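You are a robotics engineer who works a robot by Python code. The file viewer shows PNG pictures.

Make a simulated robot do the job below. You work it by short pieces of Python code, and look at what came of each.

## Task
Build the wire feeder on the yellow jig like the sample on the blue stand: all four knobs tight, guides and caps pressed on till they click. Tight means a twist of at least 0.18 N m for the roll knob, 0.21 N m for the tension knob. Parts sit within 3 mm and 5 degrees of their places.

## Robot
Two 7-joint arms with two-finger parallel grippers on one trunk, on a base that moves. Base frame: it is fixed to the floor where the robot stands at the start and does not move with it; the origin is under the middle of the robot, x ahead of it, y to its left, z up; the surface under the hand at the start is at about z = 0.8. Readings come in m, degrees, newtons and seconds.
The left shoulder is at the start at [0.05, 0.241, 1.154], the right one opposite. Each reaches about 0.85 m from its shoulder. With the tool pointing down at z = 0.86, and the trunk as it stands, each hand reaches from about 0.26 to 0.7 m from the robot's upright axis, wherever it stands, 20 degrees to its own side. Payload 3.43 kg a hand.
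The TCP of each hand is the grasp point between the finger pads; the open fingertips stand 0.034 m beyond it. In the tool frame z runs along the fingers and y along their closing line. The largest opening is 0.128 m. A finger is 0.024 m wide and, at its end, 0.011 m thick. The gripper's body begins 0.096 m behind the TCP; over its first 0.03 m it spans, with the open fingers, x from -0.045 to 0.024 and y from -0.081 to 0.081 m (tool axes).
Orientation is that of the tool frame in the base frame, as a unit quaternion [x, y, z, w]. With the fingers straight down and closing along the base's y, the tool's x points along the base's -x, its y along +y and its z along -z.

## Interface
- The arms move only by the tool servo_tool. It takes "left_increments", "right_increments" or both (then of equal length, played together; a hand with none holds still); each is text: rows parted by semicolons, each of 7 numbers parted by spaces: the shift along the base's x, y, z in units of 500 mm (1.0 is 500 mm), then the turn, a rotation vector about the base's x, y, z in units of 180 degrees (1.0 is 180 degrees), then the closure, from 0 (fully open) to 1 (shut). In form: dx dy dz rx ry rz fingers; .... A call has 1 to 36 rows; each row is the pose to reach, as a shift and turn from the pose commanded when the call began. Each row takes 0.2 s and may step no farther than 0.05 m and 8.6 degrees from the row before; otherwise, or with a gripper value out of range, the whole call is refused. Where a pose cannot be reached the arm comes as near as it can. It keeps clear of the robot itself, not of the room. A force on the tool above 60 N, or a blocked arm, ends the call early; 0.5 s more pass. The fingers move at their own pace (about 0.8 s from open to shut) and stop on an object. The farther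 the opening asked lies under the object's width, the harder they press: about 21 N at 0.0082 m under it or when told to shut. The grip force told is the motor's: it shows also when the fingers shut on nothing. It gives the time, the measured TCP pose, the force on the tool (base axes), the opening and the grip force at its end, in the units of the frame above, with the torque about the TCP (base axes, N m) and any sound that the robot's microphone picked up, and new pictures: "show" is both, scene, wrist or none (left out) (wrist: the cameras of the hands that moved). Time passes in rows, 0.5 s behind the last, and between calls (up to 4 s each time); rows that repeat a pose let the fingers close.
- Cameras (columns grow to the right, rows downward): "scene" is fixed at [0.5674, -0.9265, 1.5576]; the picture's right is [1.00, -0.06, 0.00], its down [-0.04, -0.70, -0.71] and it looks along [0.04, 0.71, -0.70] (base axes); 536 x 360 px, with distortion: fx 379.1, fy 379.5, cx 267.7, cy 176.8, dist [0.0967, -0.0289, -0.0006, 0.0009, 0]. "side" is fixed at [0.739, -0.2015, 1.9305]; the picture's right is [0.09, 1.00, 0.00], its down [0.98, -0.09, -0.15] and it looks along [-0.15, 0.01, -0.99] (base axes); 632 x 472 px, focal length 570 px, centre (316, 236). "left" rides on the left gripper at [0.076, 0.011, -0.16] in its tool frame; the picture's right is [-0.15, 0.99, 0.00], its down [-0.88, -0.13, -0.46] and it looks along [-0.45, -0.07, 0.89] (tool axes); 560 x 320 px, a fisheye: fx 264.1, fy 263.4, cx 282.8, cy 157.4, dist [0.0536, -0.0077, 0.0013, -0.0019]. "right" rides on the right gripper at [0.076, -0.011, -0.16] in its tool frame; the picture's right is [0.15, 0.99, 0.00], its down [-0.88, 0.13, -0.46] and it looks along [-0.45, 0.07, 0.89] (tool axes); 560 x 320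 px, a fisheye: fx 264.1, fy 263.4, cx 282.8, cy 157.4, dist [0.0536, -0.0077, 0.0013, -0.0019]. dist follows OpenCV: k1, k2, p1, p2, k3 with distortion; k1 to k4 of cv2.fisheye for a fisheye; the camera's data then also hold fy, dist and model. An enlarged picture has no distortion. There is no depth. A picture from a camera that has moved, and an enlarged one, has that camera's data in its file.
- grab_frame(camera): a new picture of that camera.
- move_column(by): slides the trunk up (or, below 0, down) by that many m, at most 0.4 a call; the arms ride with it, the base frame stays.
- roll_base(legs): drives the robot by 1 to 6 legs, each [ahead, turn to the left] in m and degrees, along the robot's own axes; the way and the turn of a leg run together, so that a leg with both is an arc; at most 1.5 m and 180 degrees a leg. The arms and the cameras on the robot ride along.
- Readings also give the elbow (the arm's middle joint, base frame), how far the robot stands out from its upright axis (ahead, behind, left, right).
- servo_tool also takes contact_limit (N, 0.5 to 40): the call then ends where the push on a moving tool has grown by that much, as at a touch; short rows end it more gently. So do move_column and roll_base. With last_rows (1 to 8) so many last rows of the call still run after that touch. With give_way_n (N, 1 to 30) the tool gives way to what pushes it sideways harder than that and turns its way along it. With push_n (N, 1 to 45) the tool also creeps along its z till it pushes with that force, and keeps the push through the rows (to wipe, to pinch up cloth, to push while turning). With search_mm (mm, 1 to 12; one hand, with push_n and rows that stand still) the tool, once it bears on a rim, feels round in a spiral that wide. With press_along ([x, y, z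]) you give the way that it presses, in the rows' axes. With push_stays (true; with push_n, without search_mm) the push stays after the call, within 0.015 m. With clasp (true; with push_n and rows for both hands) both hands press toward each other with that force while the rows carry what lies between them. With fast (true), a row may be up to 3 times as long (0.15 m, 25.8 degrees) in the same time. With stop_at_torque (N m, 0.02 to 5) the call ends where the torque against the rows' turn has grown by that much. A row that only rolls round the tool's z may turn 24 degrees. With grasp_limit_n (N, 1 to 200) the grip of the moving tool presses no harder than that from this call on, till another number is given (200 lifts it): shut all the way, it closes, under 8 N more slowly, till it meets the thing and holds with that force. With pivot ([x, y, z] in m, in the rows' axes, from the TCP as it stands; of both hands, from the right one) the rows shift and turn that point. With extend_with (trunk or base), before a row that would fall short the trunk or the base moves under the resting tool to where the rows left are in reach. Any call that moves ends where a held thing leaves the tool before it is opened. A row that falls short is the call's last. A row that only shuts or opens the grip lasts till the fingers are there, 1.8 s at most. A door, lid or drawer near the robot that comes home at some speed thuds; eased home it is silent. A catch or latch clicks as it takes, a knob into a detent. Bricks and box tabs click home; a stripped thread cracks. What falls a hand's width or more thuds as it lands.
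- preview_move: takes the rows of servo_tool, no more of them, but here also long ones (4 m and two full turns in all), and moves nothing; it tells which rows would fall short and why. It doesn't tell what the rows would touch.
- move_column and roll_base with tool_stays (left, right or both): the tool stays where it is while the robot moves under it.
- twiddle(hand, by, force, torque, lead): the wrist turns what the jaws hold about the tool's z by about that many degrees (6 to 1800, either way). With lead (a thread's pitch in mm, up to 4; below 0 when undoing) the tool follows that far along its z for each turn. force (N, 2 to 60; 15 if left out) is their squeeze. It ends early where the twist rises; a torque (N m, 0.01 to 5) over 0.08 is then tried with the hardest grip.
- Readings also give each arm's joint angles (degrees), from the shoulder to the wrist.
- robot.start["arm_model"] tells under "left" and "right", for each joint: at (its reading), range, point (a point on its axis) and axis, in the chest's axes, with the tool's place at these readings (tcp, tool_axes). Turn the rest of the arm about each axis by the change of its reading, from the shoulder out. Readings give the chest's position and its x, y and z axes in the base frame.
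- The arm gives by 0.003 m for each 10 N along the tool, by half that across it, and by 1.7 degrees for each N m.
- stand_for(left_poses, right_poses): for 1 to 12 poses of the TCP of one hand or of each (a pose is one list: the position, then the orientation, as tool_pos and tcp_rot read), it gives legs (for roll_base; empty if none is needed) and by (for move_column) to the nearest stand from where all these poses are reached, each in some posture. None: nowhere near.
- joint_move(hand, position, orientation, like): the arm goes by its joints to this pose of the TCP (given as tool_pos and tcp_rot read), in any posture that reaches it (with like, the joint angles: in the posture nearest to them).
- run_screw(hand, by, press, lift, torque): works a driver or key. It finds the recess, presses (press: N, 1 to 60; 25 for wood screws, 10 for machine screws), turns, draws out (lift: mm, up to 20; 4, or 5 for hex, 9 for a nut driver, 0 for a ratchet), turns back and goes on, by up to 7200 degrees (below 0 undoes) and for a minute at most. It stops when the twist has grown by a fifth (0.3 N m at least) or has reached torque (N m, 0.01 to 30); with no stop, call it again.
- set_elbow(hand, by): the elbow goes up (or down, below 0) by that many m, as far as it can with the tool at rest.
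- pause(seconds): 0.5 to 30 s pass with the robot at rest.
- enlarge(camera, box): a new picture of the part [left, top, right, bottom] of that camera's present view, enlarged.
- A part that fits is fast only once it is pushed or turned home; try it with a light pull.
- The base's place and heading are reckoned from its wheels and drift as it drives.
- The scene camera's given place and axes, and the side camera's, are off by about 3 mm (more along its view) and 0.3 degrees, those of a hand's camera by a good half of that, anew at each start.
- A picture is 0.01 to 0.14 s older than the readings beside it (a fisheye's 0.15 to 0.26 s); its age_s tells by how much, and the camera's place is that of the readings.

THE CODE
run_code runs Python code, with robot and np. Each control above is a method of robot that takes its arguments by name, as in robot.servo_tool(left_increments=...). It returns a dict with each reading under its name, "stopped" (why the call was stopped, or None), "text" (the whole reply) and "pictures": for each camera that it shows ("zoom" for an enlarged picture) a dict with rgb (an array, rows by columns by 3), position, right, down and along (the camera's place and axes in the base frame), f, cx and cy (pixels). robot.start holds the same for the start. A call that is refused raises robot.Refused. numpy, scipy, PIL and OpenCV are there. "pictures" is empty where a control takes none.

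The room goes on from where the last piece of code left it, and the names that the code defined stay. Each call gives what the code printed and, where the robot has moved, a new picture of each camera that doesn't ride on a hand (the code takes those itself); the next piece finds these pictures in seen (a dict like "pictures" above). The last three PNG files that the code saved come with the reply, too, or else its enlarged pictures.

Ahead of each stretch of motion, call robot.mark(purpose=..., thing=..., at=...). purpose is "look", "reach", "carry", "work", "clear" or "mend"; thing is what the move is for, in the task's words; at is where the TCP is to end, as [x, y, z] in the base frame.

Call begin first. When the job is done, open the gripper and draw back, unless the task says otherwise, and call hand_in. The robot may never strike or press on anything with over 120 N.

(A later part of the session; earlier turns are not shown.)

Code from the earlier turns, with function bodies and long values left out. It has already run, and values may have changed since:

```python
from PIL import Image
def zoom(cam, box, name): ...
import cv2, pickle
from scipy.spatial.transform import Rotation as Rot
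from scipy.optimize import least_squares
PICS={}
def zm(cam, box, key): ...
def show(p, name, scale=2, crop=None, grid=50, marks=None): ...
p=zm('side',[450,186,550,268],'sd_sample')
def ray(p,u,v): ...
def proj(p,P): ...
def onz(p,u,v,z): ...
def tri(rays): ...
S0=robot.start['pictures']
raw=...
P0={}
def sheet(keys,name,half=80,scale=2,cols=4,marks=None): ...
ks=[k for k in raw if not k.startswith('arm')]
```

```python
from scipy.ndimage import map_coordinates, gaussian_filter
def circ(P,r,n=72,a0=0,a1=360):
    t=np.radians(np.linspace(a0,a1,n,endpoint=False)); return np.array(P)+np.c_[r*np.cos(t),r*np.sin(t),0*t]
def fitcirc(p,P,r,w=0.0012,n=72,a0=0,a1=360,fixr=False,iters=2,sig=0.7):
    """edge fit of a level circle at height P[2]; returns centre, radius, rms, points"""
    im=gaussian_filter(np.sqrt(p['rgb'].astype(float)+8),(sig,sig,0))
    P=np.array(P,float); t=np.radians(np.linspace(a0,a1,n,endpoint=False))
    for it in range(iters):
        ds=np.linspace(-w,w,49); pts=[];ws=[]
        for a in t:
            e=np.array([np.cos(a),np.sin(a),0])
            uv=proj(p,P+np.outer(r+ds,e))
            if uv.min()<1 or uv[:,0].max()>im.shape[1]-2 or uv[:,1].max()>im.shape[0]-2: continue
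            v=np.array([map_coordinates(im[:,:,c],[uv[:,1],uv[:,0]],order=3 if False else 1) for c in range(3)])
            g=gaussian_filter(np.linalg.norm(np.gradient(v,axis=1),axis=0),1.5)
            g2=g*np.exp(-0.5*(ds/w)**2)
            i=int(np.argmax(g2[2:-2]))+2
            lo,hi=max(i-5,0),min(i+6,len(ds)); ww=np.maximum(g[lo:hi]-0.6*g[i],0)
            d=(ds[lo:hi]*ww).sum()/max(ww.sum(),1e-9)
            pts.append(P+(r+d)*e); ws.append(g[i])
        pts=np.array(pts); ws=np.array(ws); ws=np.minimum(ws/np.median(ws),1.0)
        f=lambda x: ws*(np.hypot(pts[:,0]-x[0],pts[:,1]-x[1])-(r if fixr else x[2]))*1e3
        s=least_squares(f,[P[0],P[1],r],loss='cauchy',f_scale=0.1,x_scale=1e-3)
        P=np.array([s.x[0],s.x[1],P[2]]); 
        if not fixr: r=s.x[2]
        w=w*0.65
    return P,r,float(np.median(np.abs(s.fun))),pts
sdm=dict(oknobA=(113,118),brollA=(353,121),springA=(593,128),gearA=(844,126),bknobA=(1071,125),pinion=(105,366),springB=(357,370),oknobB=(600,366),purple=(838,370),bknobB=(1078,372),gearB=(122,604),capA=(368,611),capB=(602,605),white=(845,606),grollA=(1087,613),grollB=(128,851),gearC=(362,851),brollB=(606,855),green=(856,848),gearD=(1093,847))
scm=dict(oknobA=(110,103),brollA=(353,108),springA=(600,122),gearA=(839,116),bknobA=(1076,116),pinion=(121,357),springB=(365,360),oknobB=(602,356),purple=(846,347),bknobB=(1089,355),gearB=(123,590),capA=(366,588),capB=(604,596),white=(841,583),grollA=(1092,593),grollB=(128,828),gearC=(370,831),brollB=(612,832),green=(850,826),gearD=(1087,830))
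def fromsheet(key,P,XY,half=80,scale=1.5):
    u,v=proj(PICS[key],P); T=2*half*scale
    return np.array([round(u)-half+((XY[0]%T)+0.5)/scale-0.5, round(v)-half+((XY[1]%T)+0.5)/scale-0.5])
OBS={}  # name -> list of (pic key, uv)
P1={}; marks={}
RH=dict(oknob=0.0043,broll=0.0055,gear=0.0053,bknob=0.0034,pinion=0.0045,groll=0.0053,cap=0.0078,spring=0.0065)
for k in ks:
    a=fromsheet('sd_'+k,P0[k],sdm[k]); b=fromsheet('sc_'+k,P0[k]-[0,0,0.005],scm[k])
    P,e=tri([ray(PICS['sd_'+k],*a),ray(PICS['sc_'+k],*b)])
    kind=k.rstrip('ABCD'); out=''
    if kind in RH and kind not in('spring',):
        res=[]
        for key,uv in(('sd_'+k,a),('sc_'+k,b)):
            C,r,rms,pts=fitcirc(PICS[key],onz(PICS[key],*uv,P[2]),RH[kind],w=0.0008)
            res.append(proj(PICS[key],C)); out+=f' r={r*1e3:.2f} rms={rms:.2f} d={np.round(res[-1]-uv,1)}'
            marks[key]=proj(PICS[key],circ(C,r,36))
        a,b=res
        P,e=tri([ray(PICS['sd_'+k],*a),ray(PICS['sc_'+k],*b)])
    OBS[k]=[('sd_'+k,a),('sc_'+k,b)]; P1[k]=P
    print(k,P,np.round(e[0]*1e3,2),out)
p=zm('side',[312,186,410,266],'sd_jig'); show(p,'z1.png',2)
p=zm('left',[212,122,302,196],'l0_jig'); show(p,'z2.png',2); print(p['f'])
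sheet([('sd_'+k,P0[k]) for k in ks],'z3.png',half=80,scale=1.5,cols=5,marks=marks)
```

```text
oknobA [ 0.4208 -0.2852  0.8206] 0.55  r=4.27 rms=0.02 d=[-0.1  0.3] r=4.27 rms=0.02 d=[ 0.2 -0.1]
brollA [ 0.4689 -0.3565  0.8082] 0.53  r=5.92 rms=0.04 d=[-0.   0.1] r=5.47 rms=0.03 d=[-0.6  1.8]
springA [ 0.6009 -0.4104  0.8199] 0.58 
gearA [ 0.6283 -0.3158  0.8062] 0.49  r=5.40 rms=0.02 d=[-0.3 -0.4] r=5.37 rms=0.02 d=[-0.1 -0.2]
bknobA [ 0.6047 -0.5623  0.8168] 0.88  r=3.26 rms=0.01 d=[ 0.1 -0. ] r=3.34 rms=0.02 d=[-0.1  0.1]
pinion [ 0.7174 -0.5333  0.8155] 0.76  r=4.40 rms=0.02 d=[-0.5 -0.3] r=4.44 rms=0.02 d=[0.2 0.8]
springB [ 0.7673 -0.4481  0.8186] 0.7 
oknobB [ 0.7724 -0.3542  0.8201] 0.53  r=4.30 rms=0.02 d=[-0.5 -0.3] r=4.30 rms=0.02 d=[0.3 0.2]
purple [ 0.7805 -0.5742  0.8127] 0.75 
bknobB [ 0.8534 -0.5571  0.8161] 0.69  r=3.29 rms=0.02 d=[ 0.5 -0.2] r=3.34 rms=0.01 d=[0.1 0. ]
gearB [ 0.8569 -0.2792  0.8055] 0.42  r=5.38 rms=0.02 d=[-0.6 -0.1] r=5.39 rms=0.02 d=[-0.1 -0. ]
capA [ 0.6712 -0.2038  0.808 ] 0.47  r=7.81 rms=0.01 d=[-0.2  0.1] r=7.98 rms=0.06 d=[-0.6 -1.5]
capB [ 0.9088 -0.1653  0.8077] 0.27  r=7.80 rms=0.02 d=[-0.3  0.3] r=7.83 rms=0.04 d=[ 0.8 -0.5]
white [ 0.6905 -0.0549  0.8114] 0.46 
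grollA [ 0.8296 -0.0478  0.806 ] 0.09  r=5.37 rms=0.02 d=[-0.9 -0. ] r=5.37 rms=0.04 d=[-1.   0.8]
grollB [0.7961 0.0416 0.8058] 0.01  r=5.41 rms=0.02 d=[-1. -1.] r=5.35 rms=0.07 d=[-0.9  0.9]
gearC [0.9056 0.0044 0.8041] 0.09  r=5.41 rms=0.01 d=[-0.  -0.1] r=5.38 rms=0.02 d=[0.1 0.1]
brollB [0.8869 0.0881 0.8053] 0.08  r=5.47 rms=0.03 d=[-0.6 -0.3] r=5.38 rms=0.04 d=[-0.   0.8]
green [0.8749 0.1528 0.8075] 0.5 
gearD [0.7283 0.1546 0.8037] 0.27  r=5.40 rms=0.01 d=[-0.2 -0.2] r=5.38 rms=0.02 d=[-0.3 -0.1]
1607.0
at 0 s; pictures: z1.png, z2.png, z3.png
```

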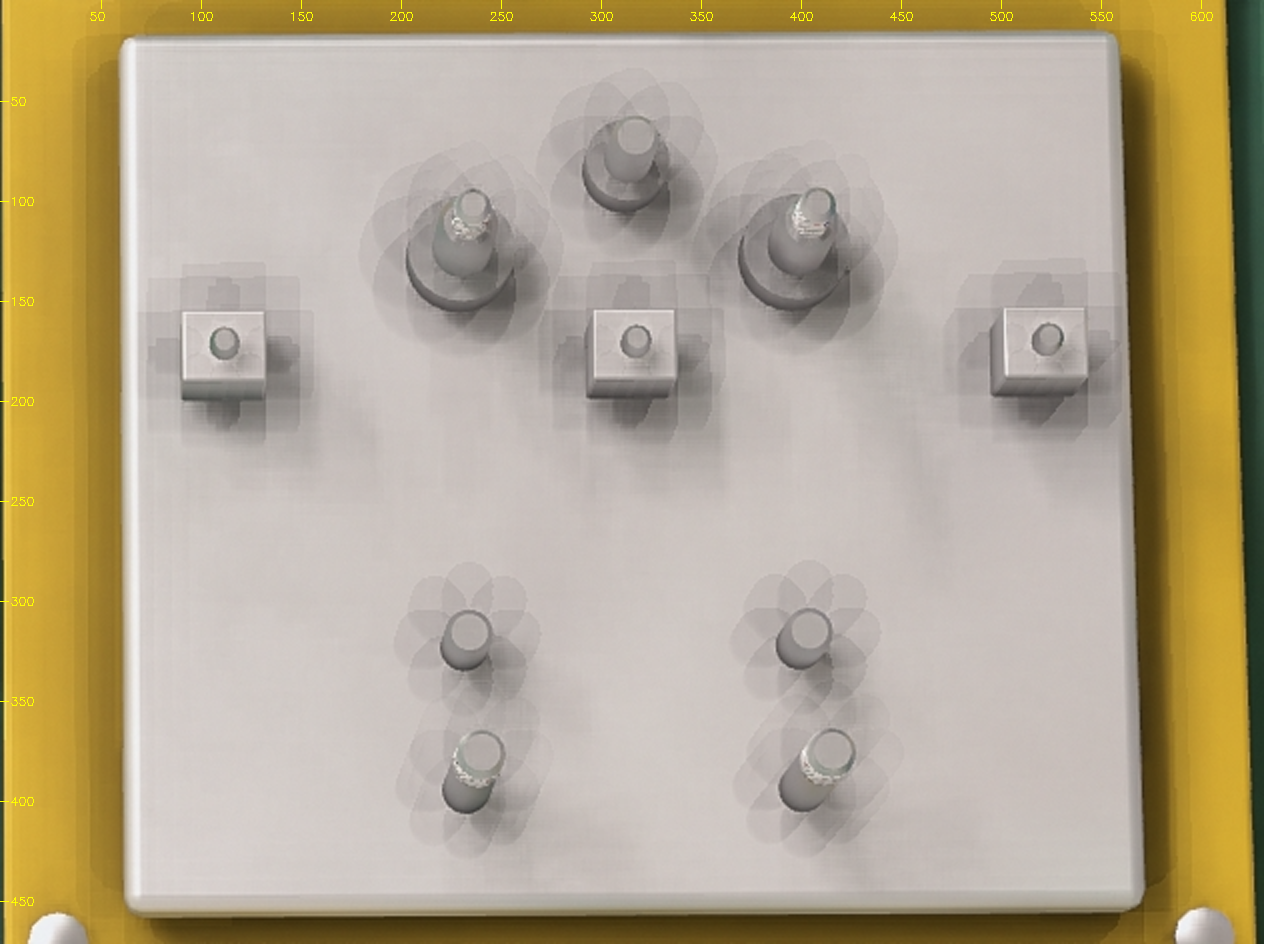

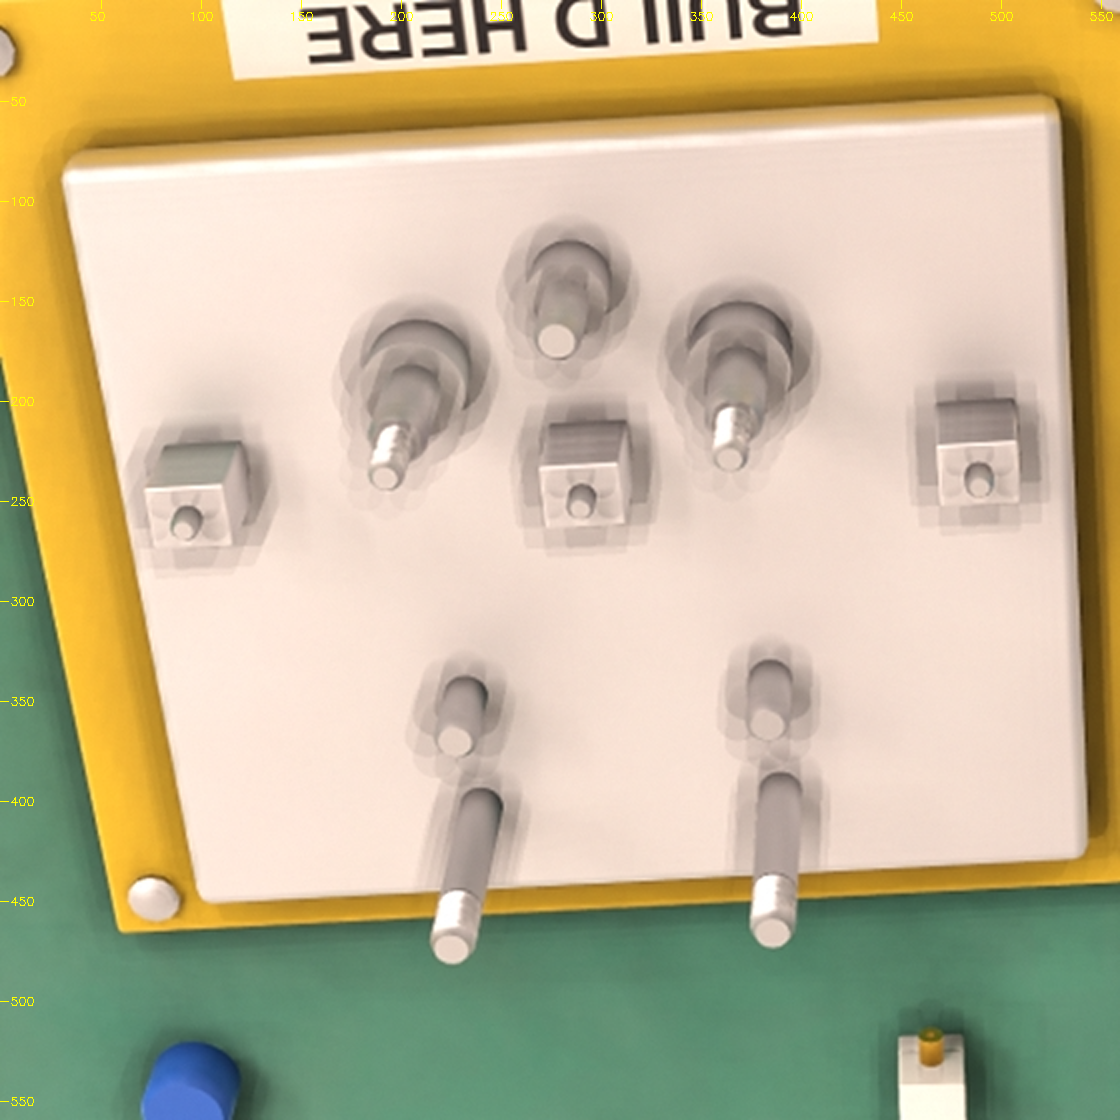

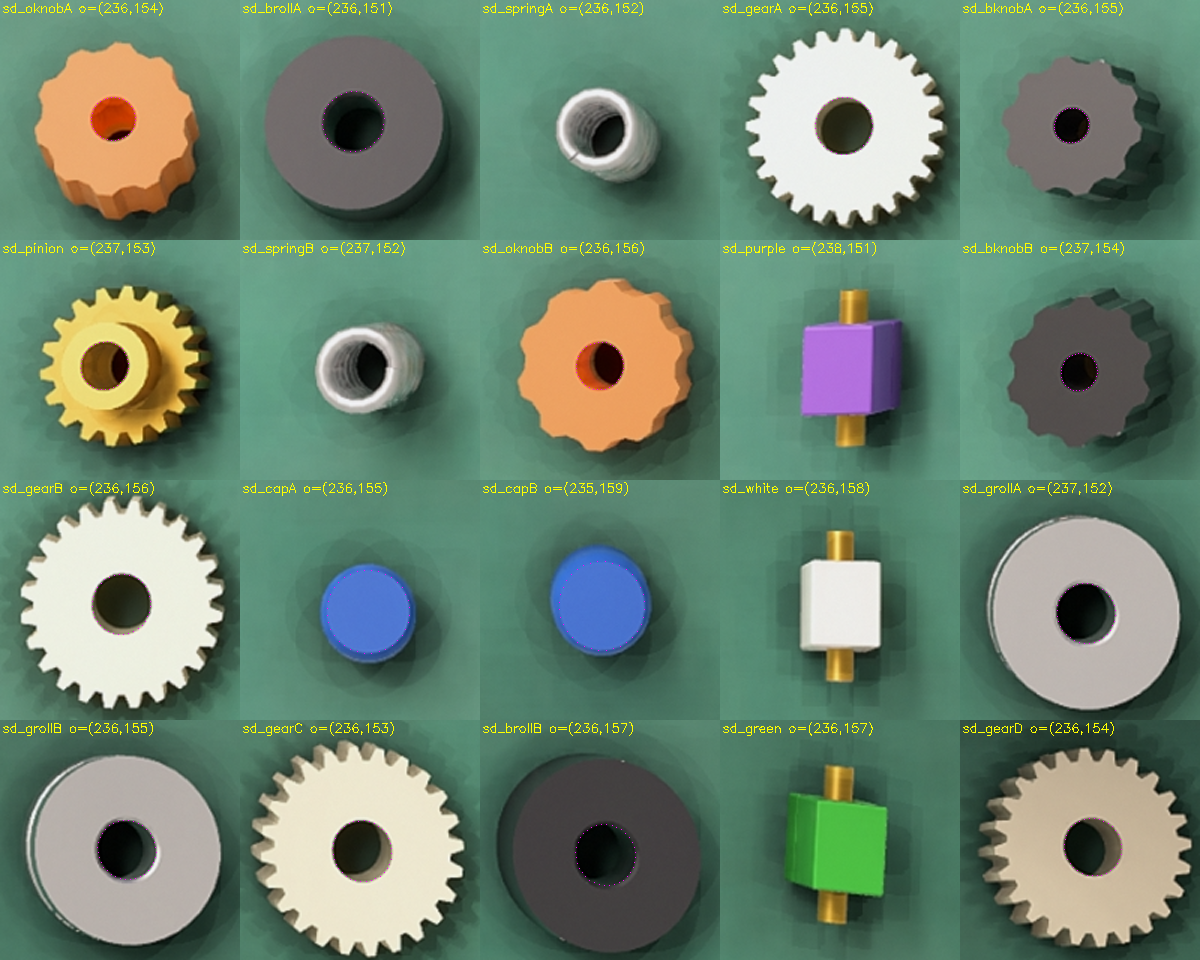

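```python
d2=lambda XY,s=2:(np.array(XY,float)+0.5)/s-0.5
J=dict(motor=((636,135),(556,341),(284,248)),shaftR=((473,205),(385,476),(339,277)),shaftL=((818,204),(729,457),(365,96)),
pinP=((224,342),(184,528),(419,500)),pinW=((636,340),(580,506),(448,267)),pinG=((1048,338),(979,485),(474,55)),
pivotR=((469,631),(454,741),(680,386)),pivotL=((811,629),(767,724),(694,204)),studR=((482,751),(451,949),(799,273)),studL=((832,749),(772,932),(809,92)))
for k,v in J.items():
    OBS[k]=[(key,d2(xy)) for key,xy in zip(('sd_jig','l0_jig','sc_jig'),v)]
    P,e=tri([ray(PICS[a],*b) for a,b in OBS[k]]); P1[k]=P
    print(k,P,np.round(np.array(e)*1e3,1))
L0=robot.grab_frame(camera='left')['pictures']['left']; R0=robot.grab_frame(camera='right')['pictures']['right']
def zat(cam,full,P,key,hw=35):
    u,v=proj(full,P); H,W=full['rgb'].shape[:2]
    hh=hw if cam in('left','right') else hw*H/W
    u=np.clip(u,hw,W-hw); v=np.clip(v,hh,H-hh)
    return zm(cam,[u-hw,v-hh,u+hw,v+hh],key)
lk=['oknobA','brollA','bknobA','capA','white']
rk=['oknobA','brollA','springA','gearA','pinion','capA','white','armA','armB']
P1['armA']=P0['armA'];P1['armB']=P0['armB']
for k in lk: zat('left',L0,P1[k],'l0_'+k)
for k in rk: zat('right',R0,P1[k],'r0_'+k)
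sheet([('l0_'+k,P1[k]) for k in lk]+[('r0_'+k,P1[k]) for k in rk],'z1.png',half=80,scale=1.5,cols=5)
p=zm('right',[415,130,515,250],'r0_sample'); show(p,'z2.png',2)
p=zm('right',[322,95,438,205],'r0_jig'); show(p,'z3.png',2)
```

```text
motor [ 0.5003 -0.0902  0.8401] [1.1 1.4 1.5]
shaftR [ 0.5129 -0.1194  0.8568] [1.3 1.6 1.5]
shaftL [ 0.5178 -0.0635  0.8567] [1.2 1.6 1.5]
pinP [ 0.5275 -0.161   0.835 ] [1.5 1.6 1.4]
pinW [ 0.5334 -0.093   0.8352] [1.5 1.7 1.6]
pinG [ 0.5393 -0.025   0.8354] [1.4 1.6 1.5]
pivotR [ 0.5789 -0.1251  0.8295] [1.1 1.6 1.5]
pivotL [ 0.5838 -0.0689  0.8293] [0.9 1.5 1.5]
studR [ 0.6029 -0.1271  0.8598] [1.1 1.5 1.5]
studL [ 0.6077 -0.0712  0.8596] [1.  1.4 1.5]
at 0 s; pictures: z1.png, z2.png, z3.png
```

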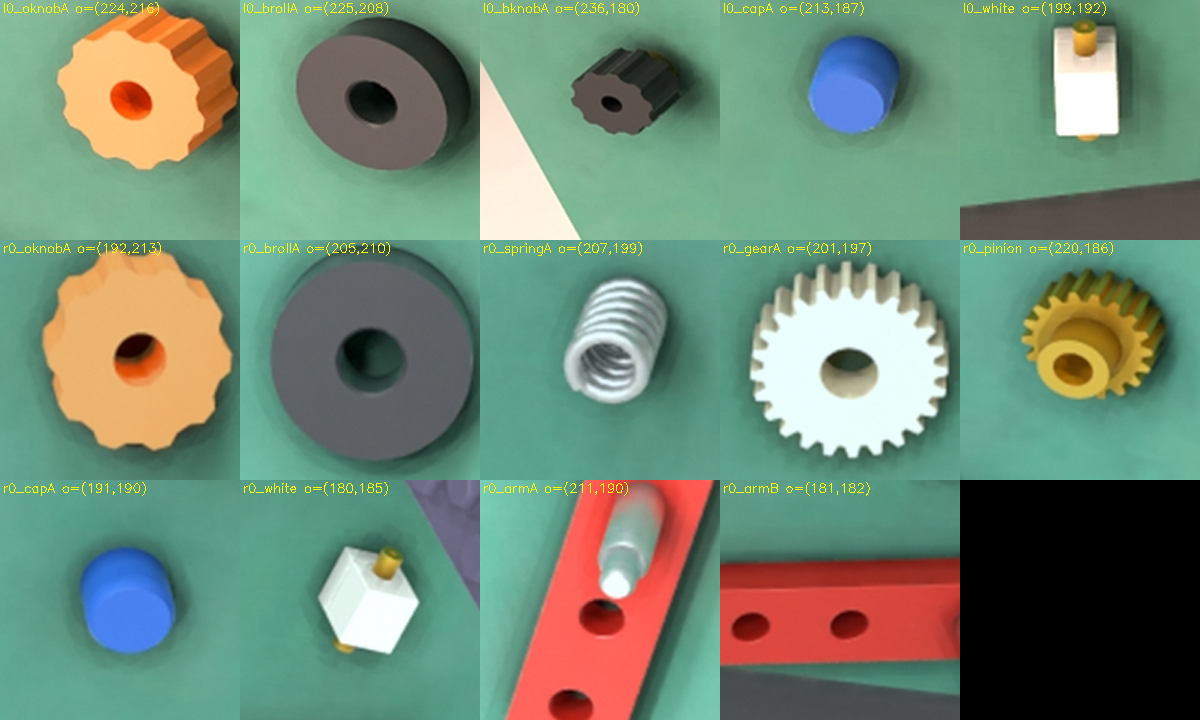

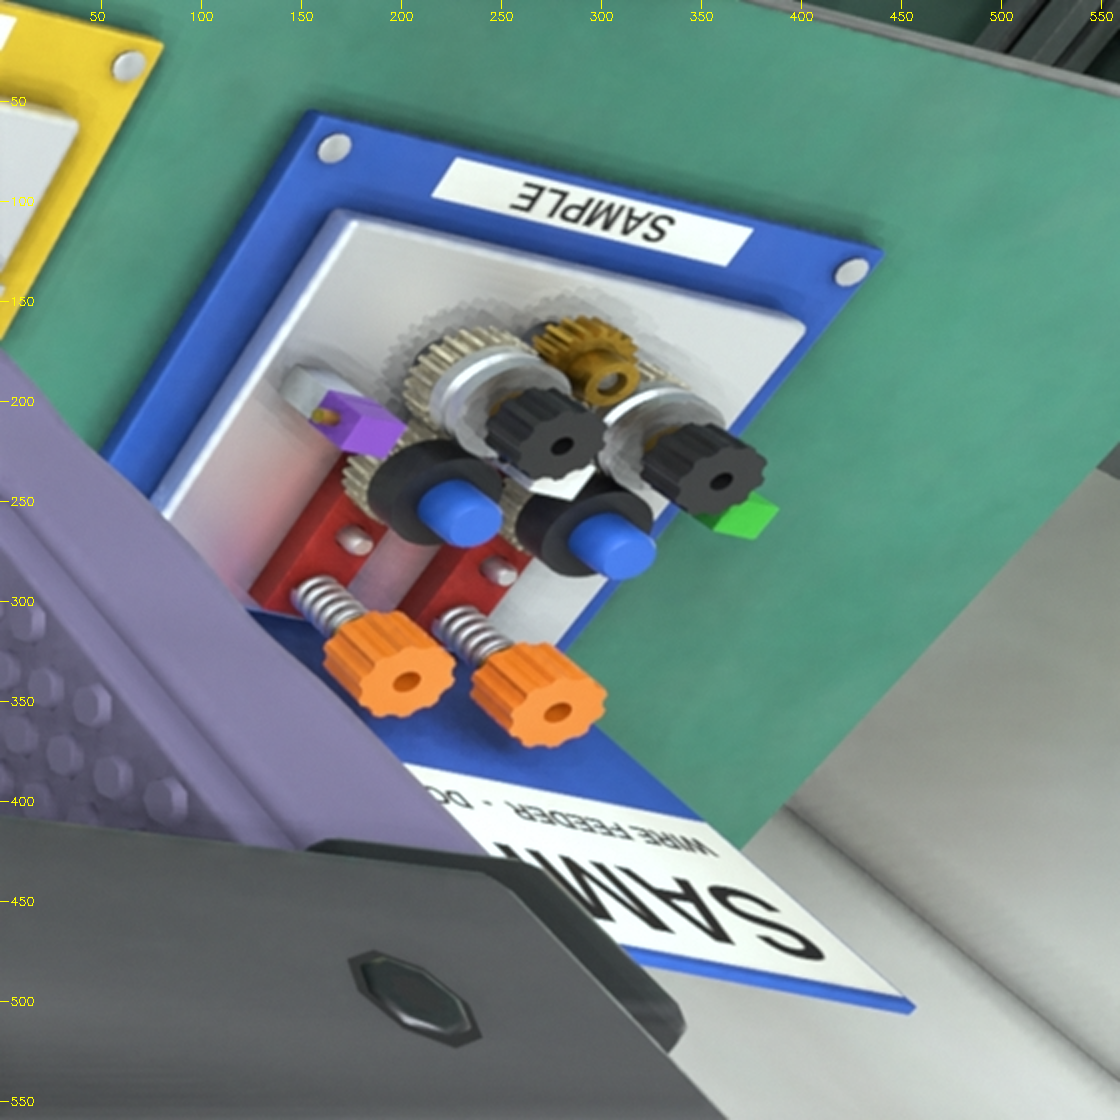

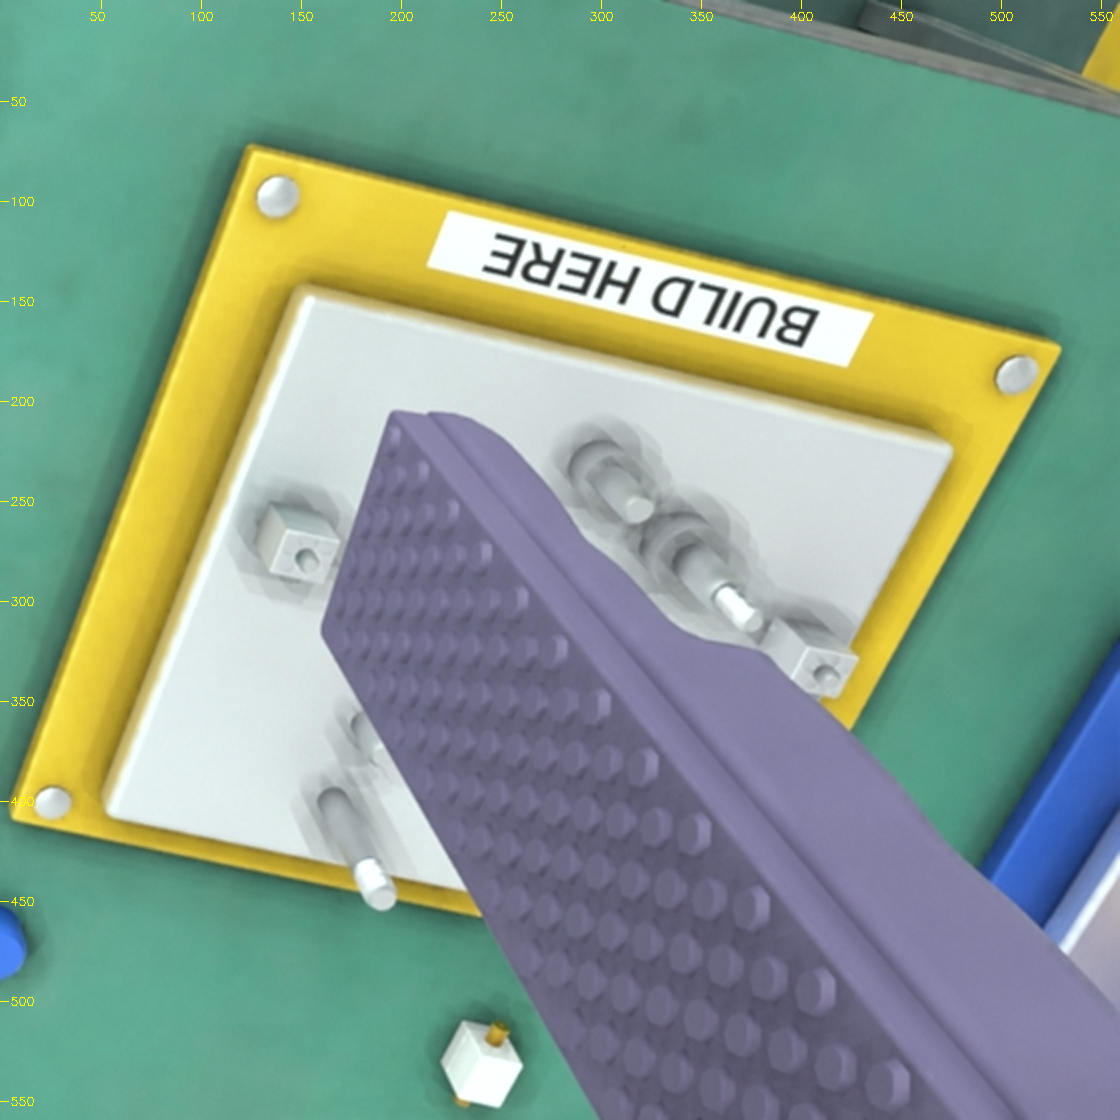

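```python
hm={'l0_oknobA':(131,100),'l0_brollA':(371,102),'l0_bknobA':(611,103),'l0_capA':(851,104),'l0_white':(1087,112),
'r0_oknobA':(139,360),'r0_brollA':(370,360),'r0_springA':(606,369),'r0_gearA':(849,373),'r0_pinion':(1071,367),'r0_capA':(130,620),'r0_white':(384,625)}
for key,XY in hm.items():
    k=key[3:]; uv=fromsheet(key,P1[k],XY); kind=k.rstrip('ABCD')
    if kind in RH and kind not in('spring',):
        C,r,rms,_=fitcirc(PICS[key],onz(PICS[key],*uv,P1[k][2]),RH[kind],w=0.0008); u2=proj(PICS[key],C); print(key,round(r*1e3,2),round(rms,2),np.round(u2-uv,1)); uv=u2
    OBS[k].append((key,uv))
arm={'armA_mid':((259,265),(768,253),(602,617)),'armA_end':((240,394),(893,268),(571,706)),'armA_tip':((252,97),(622,141),(615,584)),
'armB_mid':((248,765),(764,767),(849,624)),'armB_end':((124,800),(796,829),(750,627)),'armB_tip':((427,721),(735,599),None)}
for k,v in arm.items():
    b=k[:4]
    OBS[k]=[('sd_'+b,fromsheet('sd_'+b,P0[b],v[0],170)),('sc_'+b,fromsheet('sc_'+b,P0[b],v[1],170))]
    if v[2]: OBS[k].append(('r0_'+b,fromsheet('r0_'+b,P0[b],v[2])))
for k,xy in dict(motor=(636,509),shaftL=(750,620),pinP=(309,562),pinG=(828,675),studR=(381,895)).items(): OBS[k].append(('r0_jig',d2(xy)))
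Sm=dict(s_bknobR=((519,239),(351,218),(562,446)),s_bknobL=((859,238),(372,67),(721,481)),s_capR=((517,461),(536,252),(470,521)),s_capL=((857,459),(552,101),(626,554)),
s_oknobR=((560,777),(810,199),(406,682)),s_oknobL=((907,775),(817,46),(557,712)),s_pinion=((638,180),None,(613,382)),s_purple=((254,370),(434,412),None),s_white=((661,366),(457,218),None),s_green=((1069,364),(477,40),None))
for k,v in Sm.items():
    OBS[k]=[(key,d2(xy)) for key,xy in zip(('sd_sample','sc_sample','r0_sample'),v) if xy]
CAMS=['side','scene','left','right']
CAL={c:np.zeros(6) for c in CAMS}   # shift (m) and turn (rad), in the camera's own axes
def corr(p,cal=None):
    c=(cal or CAL)[p['cam']]
    R=np.array([p['right'],p['down'],p['along']],float).T
    U,_,Vt=np.linalg.svd(R); R=U@Vt
    R2=R@Rot.from_rotvec(c[3:]).as_matrix()
    q=dict(p); q['position']=np.array(p['position'])+R@c[:3]; q['right'],q['down'],q['along']=R2.T
    return q
SAME=[['gearA','gearB','gearC','gearD'],['oknobA','oknobB'],['bknobA','bknobB'],['brollA','brollB'],['grollA','grollB'],['capA','capB'],['purple','white','green'],['armA_mid','armA_end','armB_mid','armB_end'],['armA_tip','armB_tip'],['springA','springB'],['pinP','pinW','pinG'],['shaftR','shaftL'],['studR','studL'],['pivotR','pivotL']]
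EXTRA=[]  # (name, axis weights, xyz, sigma)
def bundle(verbose=True):
    names=list(OBS); keys=sorted({a for k in names for a,_ in OBS[k]})
    X0=[]
    for k in names:
        X0.append(PT[k] if k in PT else tri([ray(corr(PICS[a]),*b) for a,b in OBS[k]])[0])
    x0=np.r_[np.concatenate([CAL[c] for c in CAMS]),np.ravel(X0)]
    def f(x,det=False):
        cal={c:x[6*i:6*i+6] for i,c in enumerate(CAMS)}; X=dict(zip(names,x[24:].reshape(-1,3))); r=[];D={}
        cp={a:corr(PICS[a],cal) for a in keys}
        for k in names:
            for a,uv in OBS[k]:
                p=cp[a]; d=X[k]-p['position']; z=d@p['along']
                e=np.array([d@p['right']/z-(uv[0]-p['cx'])/p['f'],d@p['down']/z-(uv[1]-p['cy'])/p['f']])*z*z/np.linalg.norm(d)
                r+=list(e/0.00025); D[(k,a)]=e*1e3
        for c in CAMS:
            s=(0.003,0.003,0.005,0.005) if c in('side','scene') else (0.0015,0.0015,0.002,0.003)
            r+=list(cal[c][:3]/s[:3])+list(cal[c][3:]/s[3])
        for g in SAME:
            g=[k for k in g if k in X]
            if g:
                z=np.array([X[k][2] for k in g]); r+=list((z-z.mean())/0.0002)
        for k,ax,val,sg in EXTRA: r.append((X[k]-val)@np.array(ax)/sg)
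        return D if det else np.array(r)
    s=least_squares(f,x0,x_scale=1e-3,loss='soft_l1',f_scale=2)
    for i,c in enumerate(CAMS): CAL[c]=s.x[6*i:6*i+6]
    PT.update(dict(zip(names,s.x[24:].reshape(-1,3))))
    D=f(s.x,True)
    if verbose:
        for c in CAMS: print(c,CAL[c][:3]*1e3,np.degrees(CAL[c][3:]))
        print('rms mm',np.sqrt(np.mean(np.array(list(D.values()))**2)),'worst',[(k,np.round(v,2)) for k,v in sorted(D.items(),key=lambda t:-np.linalg.norm(t[1]))[:5]])
    return s
PT={}
s=bundle()
cov=np.linalg.inv(s.jac.T@s.jac); sd=np.sqrt(np.diag(cov))[24:].reshape(-1,3)
for (k,v),e in zip(PT.items(),sd): print(k,v,np.round(e*1e3,1))
```

```text
l0_oknobA 4.21 0.02 [-0.2  0.2]
l0_brollA 5.38 0.03 [0.8 0.2]
l0_bknobA 3.2 0.03 [0.1 0.4]
l0_capA 7.84 0.05 [-2.2 -0. ]
r0_oknobA 4.34 0.02 [ 0.5 -0. ]
r0_brollA 5.57 0.05 [0.5 0.4]
r0_gearA 5.44 0.02 [-0.1  0.3]
r0_pinion 4.39 0.03 [0.9 1.2]
r0_capA 8.2 0.06 [-0.3  0.1]
side [ 0.2345 -1.0654  1.5586] [ 0.2003 -0.0066  0.0725]
scene [-3.226   0.8048  1.4318] [ 0.2231 -0.0418 -0.0977]
left [ 0.5304  2.0498 -3.0798] [-0.0161 -0.2846 -0.0914]
right [-0.4715 -0.8116  3.4536] [ 0.2555  0.0346 -0.1941]
rms mm 0.19494917520591845 worst [(('white', 'r0_white'), array([-1.19, -0.43])), (('green', 'sc_green'), array([-0.17, -1.01])), (('white', 'sc_white'), array([ 0.82, -0.37])), (('s_capR', 'r0_sample'), array([0.69, 0.5 ])), (('white', 'l0_white'), array([ 0.02, -0.71]))]
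oknobA [ 0.4174 -0.2841  0.8245] [1.4 1.2 2.5]
brollA [ 0.4653 -0.3553  0.812 ] [1.4 1.2 2.6]
springA [ 0.5968 -0.4088  0.8234] [1.6 1.4 2.5]
gearA [ 0.624  -0.3148  0.8106] [1.6 1.3 2.6]
bknobA [ 0.6005 -0.5605  0.8205] [1.7 1.7 2.6]
pinion [ 0.7126 -0.5315  0.8195] [1.9 1.7 2.6]
springB [ 0.7623 -0.4467  0.8233] [2.  1.6 2.5]
oknobB [ 0.7673 -0.3532  0.8245] [2.  1.4 2.5]
purple [ 0.7753 -0.5722  0.8171] [2.1 1.8 2.6]
bknobB [ 0.8479 -0.5551  0.8205] [2.3 1.9 2.6]
gearB [ 0.8513 -0.2786  0.8107] [2.2 1.5 2.6]
capA [ 0.6668 -0.2036  0.8131] [1.7 1.3 2.6]
capB [ 0.9028 -0.1653  0.8132] [2.4 1.5 2.6]
white [ 0.6863 -0.0553  0.8173] [1.8 1.5 2.6]
grollA [ 0.8241 -0.0487  0.8122] [2.2 1.6 2.6]
grollB [0.7907 0.0403 0.8122] [2.1 1.8 2.6]
gearC [0.8995 0.0031 0.8107] [2.4 1.8 2.6]
brollB [0.8809 0.0861 0.8121] [2.4 2.  2.6]
green [0.8685 0.1492 0.8169] [2.4 2.2 2.6]
gearD [0.7233 0.1523 0.8106] [2.  2.  2.6]
motor [ 0.4977 -0.0915  0.8471] [1.5 1.3 2.4]
shaftR [ 0.5102 -0.1204  0.8636] [1.5 1.2 2.4]
shaftL [ 0.5149 -0.0648  0.8636] [1.5 1.3 2.4]
pinP [ 0.5246 -0.1617  0.8422] [1.5 1.2 2.5]
pinW [ 0.5304 -0.0942  0.8423] [1.5 1.3 2.5]
pinG [ 0.5361 -0.0267  0.8423] [1.6 1.4 2.5]
pivotR [ 0.5757 -0.1262  0.8368] [1.6 1.3 2.5]
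pivotL [ 0.5804 -0.0704  0.8367] [1.6 1.4 2.5]
studR [ 0.5995 -0.1282  0.8667] [1.6 1.3 2.4]
studL [ 0.6042 -0.0725  0.8667] [1.6 1.4 2.4]
armA_mid [ 0.6903 -0.4113  0.8102] [1.8 1.4 2.6]
armA_end [ 0.7137 -0.4163  0.8102] [1.9 1.5 2.6]
armA_tip [ 0.6611 -0.4052  0.8399] [1.7 1.4 2.5]
armB_mid [ 0.7492 -0.062   0.8102] [2.  1.5 2.6]
armB_end [ 0.7536 -0.0857  0.8102] [2.  1.5 2.6]
armB_tip [ 0.7438 -0.0324  0.8399] [2.  1.6 2.5]
s_bknobR [0.5431 0.1467 0.8731] [1.7 1.9 2.4]
s_bknobL [0.5479 0.2025 0.8729] [1.7 2.1 2.4]
s_capR [0.5787 0.1438 0.8649] [1.7 1.9 2.5]
s_capL [0.5835 0.1997 0.8648] [1.8 2.1 2.5]
s_oknobR [0.6326 0.139  0.879 ] [1.8 1.9 2.4]
s_oknobL [0.6373 0.1948 0.8789] [1.9 2.1 2.4]
s_pinion [0.5304 0.1759 0.8499] [1.7 2.  2.5]
s_purple [0.5579 0.1057 0.8551] [1.7 1.8 2.5]
s_white [0.5636 0.1731 0.8554] [1.7 2.  2.5]
s_green [0.5693 0.2409 0.855 ] [1.8 2.2 2.5]
at 0 s; pictures: none, as the robot has not moved
```

```python
S0['side']['cam']='side'; S0['scene']['cam']='scene'
print({k:v for k,v in S0['scene'].items() if k!='rgb'})
SD=corr(S0['side']); SC=corr(S0['scene'])
for uv in [(106,154),(610,151),(92,437),(632,434)]: print('table corner',onz(SD,*uv,0.80))
p=zm('side',[240,0,480,180],'t1'); show(p,'z1.png',1.5)
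p=zm('scene',[0,0,240,360],'t2'); show(p,'z2.png',2.5)
def pose(P,yaw=0): 
    return list(map(float,P))+list((Rot.from_euler('z',yaw,degrees=True)*Rot.from_quat([0,1,0,0])).as_quat())
def T(k): return [PT[k][0],PT[k][1],0.837]
r=robot.stand_for(left_poses=[pose(T(k)) for k in('gearC','brollB','green','gearD','grollA','grollB','capB')]+[pose([0.51,-0.09,0.87])],right_poses=[pose(T(k)) for k in('bknobB','purple','gearB','pinion','oknobA','brollA')]+[pose([0.5,-0.09,0.87])])
print(r['text'] if r else r)
```

```text
{'position': array([ 0.5674, -0.9265,  1.5576]), 'right': array([ 0.9982, -0.0602,  0.    ]), 'down': array([-0.0422, -0.6989, -0.7139]), 'along': array([ 0.043 ,  0.7126, -0.7002]), 'f': 379.1, 'cx': 267.7, 'cy': 176.8, 'fy': 379.5, 'dist': array([ 0.0967, -0.0289, -0.0006,  0.0009,  0.    ]), 'model': 'radial', 'age_s': 0.042, 'cam': 'scene'}
table corner [ 0.3487 -0.5988  0.8   ]
table corner [0.4362 0.432  0.8   ]
table corner [ 0.9036 -0.6434  0.8   ]
table corner [0.991  0.3778 0.8   ]
legs: None
by: None
at 0 s; pictures: scene, side, z1.png, z2.png
```

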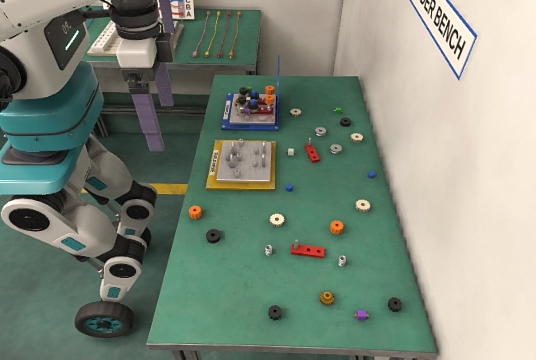

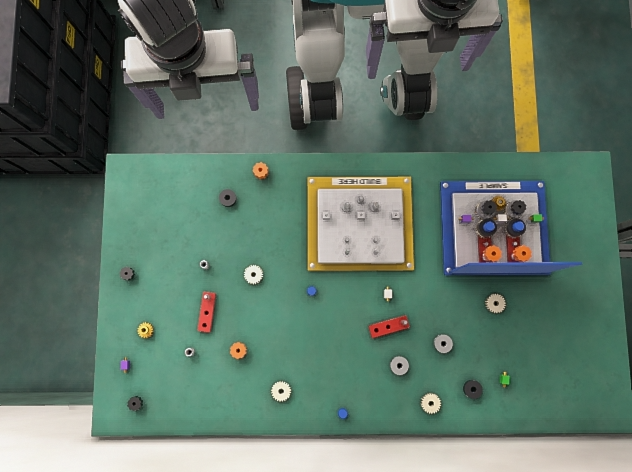

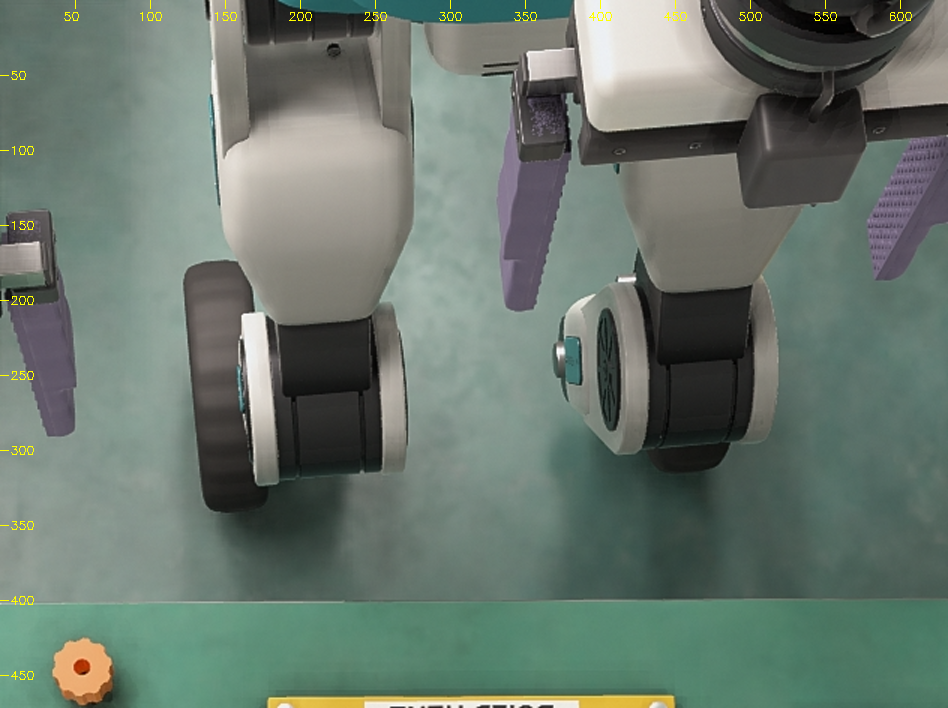

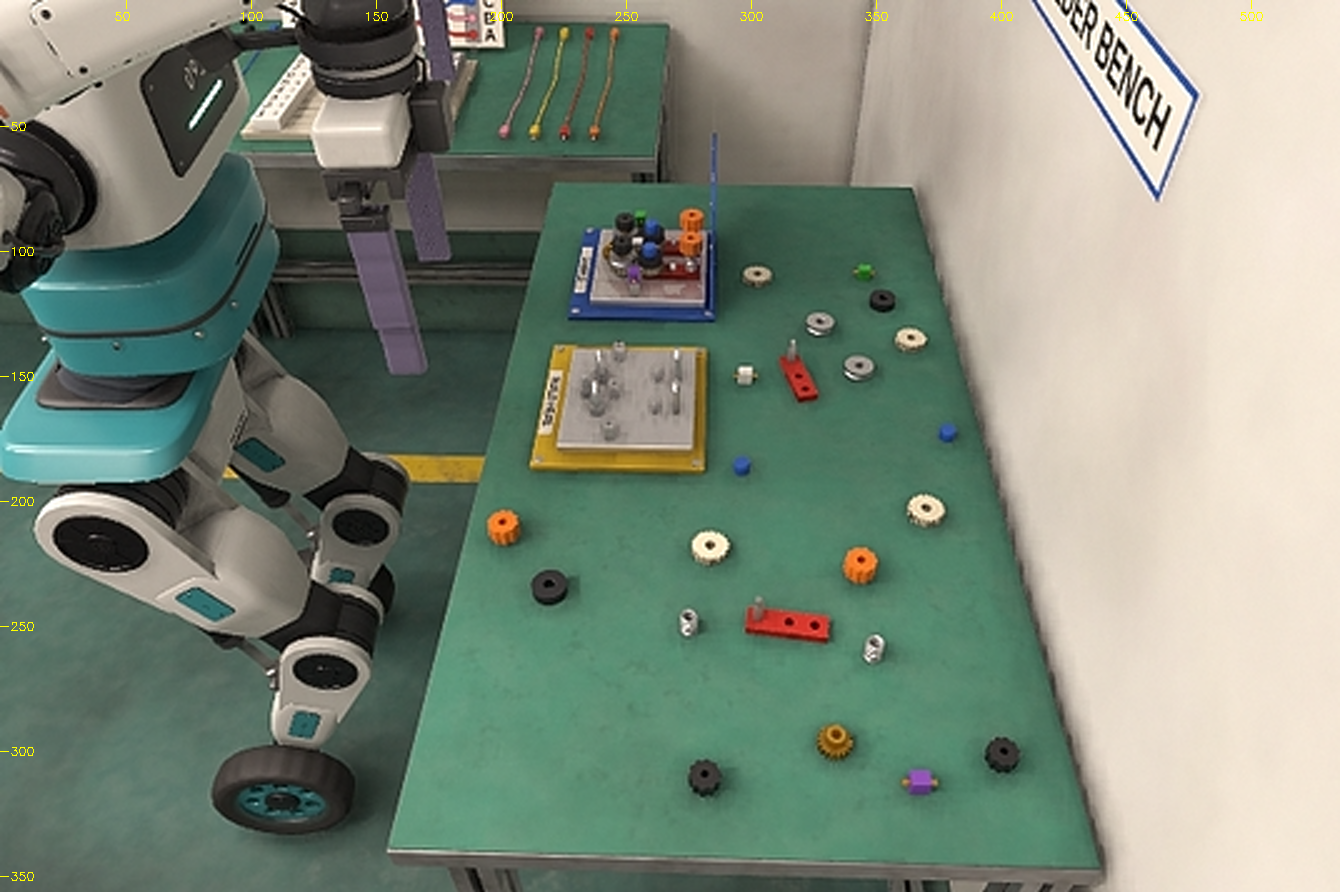

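```python
def sf(L,R):
    kw={}
    if L: kw['left_poses']=L
    if R: kw['right_poses']=R
    r=robot.stand_for(**kw)
    legs=r.get('legs'); x=y=h=0
    if legs:
        for a,t in legs:
            t=np.radians(t)
            if abs(t)<1e-6: x+=a*np.cos(h); y+=a*np.sin(h)
            else: x+=a/t*(np.sin(h+t)-np.sin(h)); y+=-a/t*(np.cos(h+t)-np.cos(h))
            h+=t
    return legs,r.get('by'),np.round([x,y,np.degrees(h)],3)
for k in('gearC','brollB','green','gearD','grollA','grollB','capB','white','armB_mid'): print('L',k,sf([pose(T(k))],None))
for k in('bknobB','purple','gearB','pinion','capB','oknobB'): print('R',k,sf(None,[pose(T(k))]))
print(sf([pose(T(k)) for k in('gearC','brollB','green','gearD','grollA','grollB')]+[pose([0.51,-0.09,0.87])],None))
print(sf(None,[pose(T(k)) for k in('bknobB','purple','gearB','pinion','capB')]+[pose([0.51,-0.09,0.87])]))
t2=corr(PICS['t2'])
def ony(p,uv,y):
    o,d=ray(p,*uv); return o+d*(y-o[1])/d[1]
for nm,XY in dict(chestfarcorner=(279,245),chestnear=(190,365),hipnear=(170,478),hipfar=(228,375),knee=(325,672),wheel=(283,800),hipj=(100,545),panel=(245,105)).items():
    print(nm,[ony(t2,d2(XY,2.5),y) for y in(-0.15,-0.1,0,0.1)])
```

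```text
L gearC ([[0.0, -26.6], [0.1677, 0.0], [0.0, -33.4]], -0.1, array([  0.15 ,  -0.075, -60.   ]))
L brollB ([[0.15, 0.0], [0.0, -60.0]], -0.1, array([  0.15,   0.  , -60.  ]))
L green ([[0.0, 26.6], [0.1677, 0.0], [0.0, -86.6]], 0.0, array([  0.15 ,   0.075, -60.   ]))
L gearD ([[0.225, 0.0]], 0.0, array([0.225, 0.   , 0.   ]))
L grollA ([[0.0, -45.0], [0.3182, 0.0], [0.0, 30.0]], 0.0, array([  0.225,  -0.225, -15.   ]))
L grollB ([[0.0, -18.4], [0.2372, 0.0], [0.0, 3.4]], 0.0, array([  0.225,  -0.075, -15.   ]))
L capB ([[0.225, 0.0], [0.0, -90.0]], -0.2, array([  0.225,   0.   , -90.   ]))
L white ([[0.0, -18.4], [0.2372, 0.0], [0.0, 18.4]], 0.0, array([ 0.225, -0.075,  0.   ]))
L armB_mid ([[0.0, -45.0], [0.3182, 0.0], [0.0, 45.0]], 0.0, array([ 0.225, -0.225,  0.   ]))
R bknobB ([[0.0, -63.4], [0.3354, 0.0], [0.0, 123.4]], -0.1, array([ 0.15, -0.3 , 60.  ]))
R purple ([[0.0, -56.3], [0.2704, 0.0], [0.0, 86.3]], -0.1, array([ 0.15 , -0.225, 30.   ]))
R gearB ([[0.0, -26.6], [0.1677, 0.0], [0.0, 86.6]], 0.0, array([ 0.15 , -0.075, 60.   ]))
R pinion ([[0.0, -33.7], [0.2704, 0.0], [0.0, 33.7]], 0.0, array([ 0.225, -0.15 ,  0.   ]))
R capB ([[0.0, -26.6], [0.1677, 0.0], [0.0, 86.6]], -0.1, array([ 0.15 , -0.075, 60.   ]))
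R oknobB ([[0.225, 0.0], [0.0, 15.0]], 0.0, array([ 0.225,  0.   , 15.   ]))
([[0.0, 26.6], [0.1677, 0.0], [0.0, -86.6]], -0.1, array([  0.15 ,   0.075, -60.   ]))
([[0.0, -56.3], [0.2704, 0.0], [0.0, 116.3]], 0.0, array([ 0.15 , -0.225, 60.   ]))
chestfarcorner [array([ 0.2349, -0.15  ,  1.0693]), array([ 0.2137, -0.1   ,  1.0379]), array([0.1712, 0.    , 0.9751]), array([0.1288, 0.1   , 0.9124])]
chestnear [array([ 0.1066, -0.15  ,  0.9327]), array([ 0.0771, -0.1   ,  0.8925]), array([0.0182, 0.    , 0.8121]), array([-0.0408,  0.1   ,  0.7318])]
hipnear [array([ 0.0277, -0.15  ,  0.7717]), array([-0.0069, -0.1   ,  0.7211]), array([-0.076,  0.   ,  0.62 ]), array([-0.1452,  0.1   ,  0.5189])]
hipfar [array([ 0.1395, -0.15  ,  0.9178]), array([ 0.1121, -0.1   ,  0.8767]), array([0.0574, 0.    , 0.7944]), array([0.0026, 0.1   , 0.7122])]
knee [array([ 0.0948, -0.15  ,  0.3674]), array([ 0.0646, -0.1   ,  0.2908]), array([0.0041, 0.    , 0.1376]), array([-0.0564,  0.1   , -0.0156])]
wheel [array([-0.0732, -0.15  , -0.0116]), array([-0.1143, -0.1   , -0.1126]), array([-0.1964,  0.    , -0.3147]), array([-0.2786,  0.1   , -0.5168])]
hipj [array([-0.0944, -0.15  ,  0.6626]), array([-0.1369, -0.1   ,  0.605 ]), array([-0.2218,  0.    ,  0.4898]), array([-0.3067,  0.1   ,  0.3747])]
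panel [array([ 0.2463, -0.15  ,  1.2027]), array([ 0.2258, -0.1   ,  1.18  ]), array([0.1848, 0.    , 1.1344]), array([0.1439, 0.1   , 1.0889])]
at 0 s; pictures: scene, side
```

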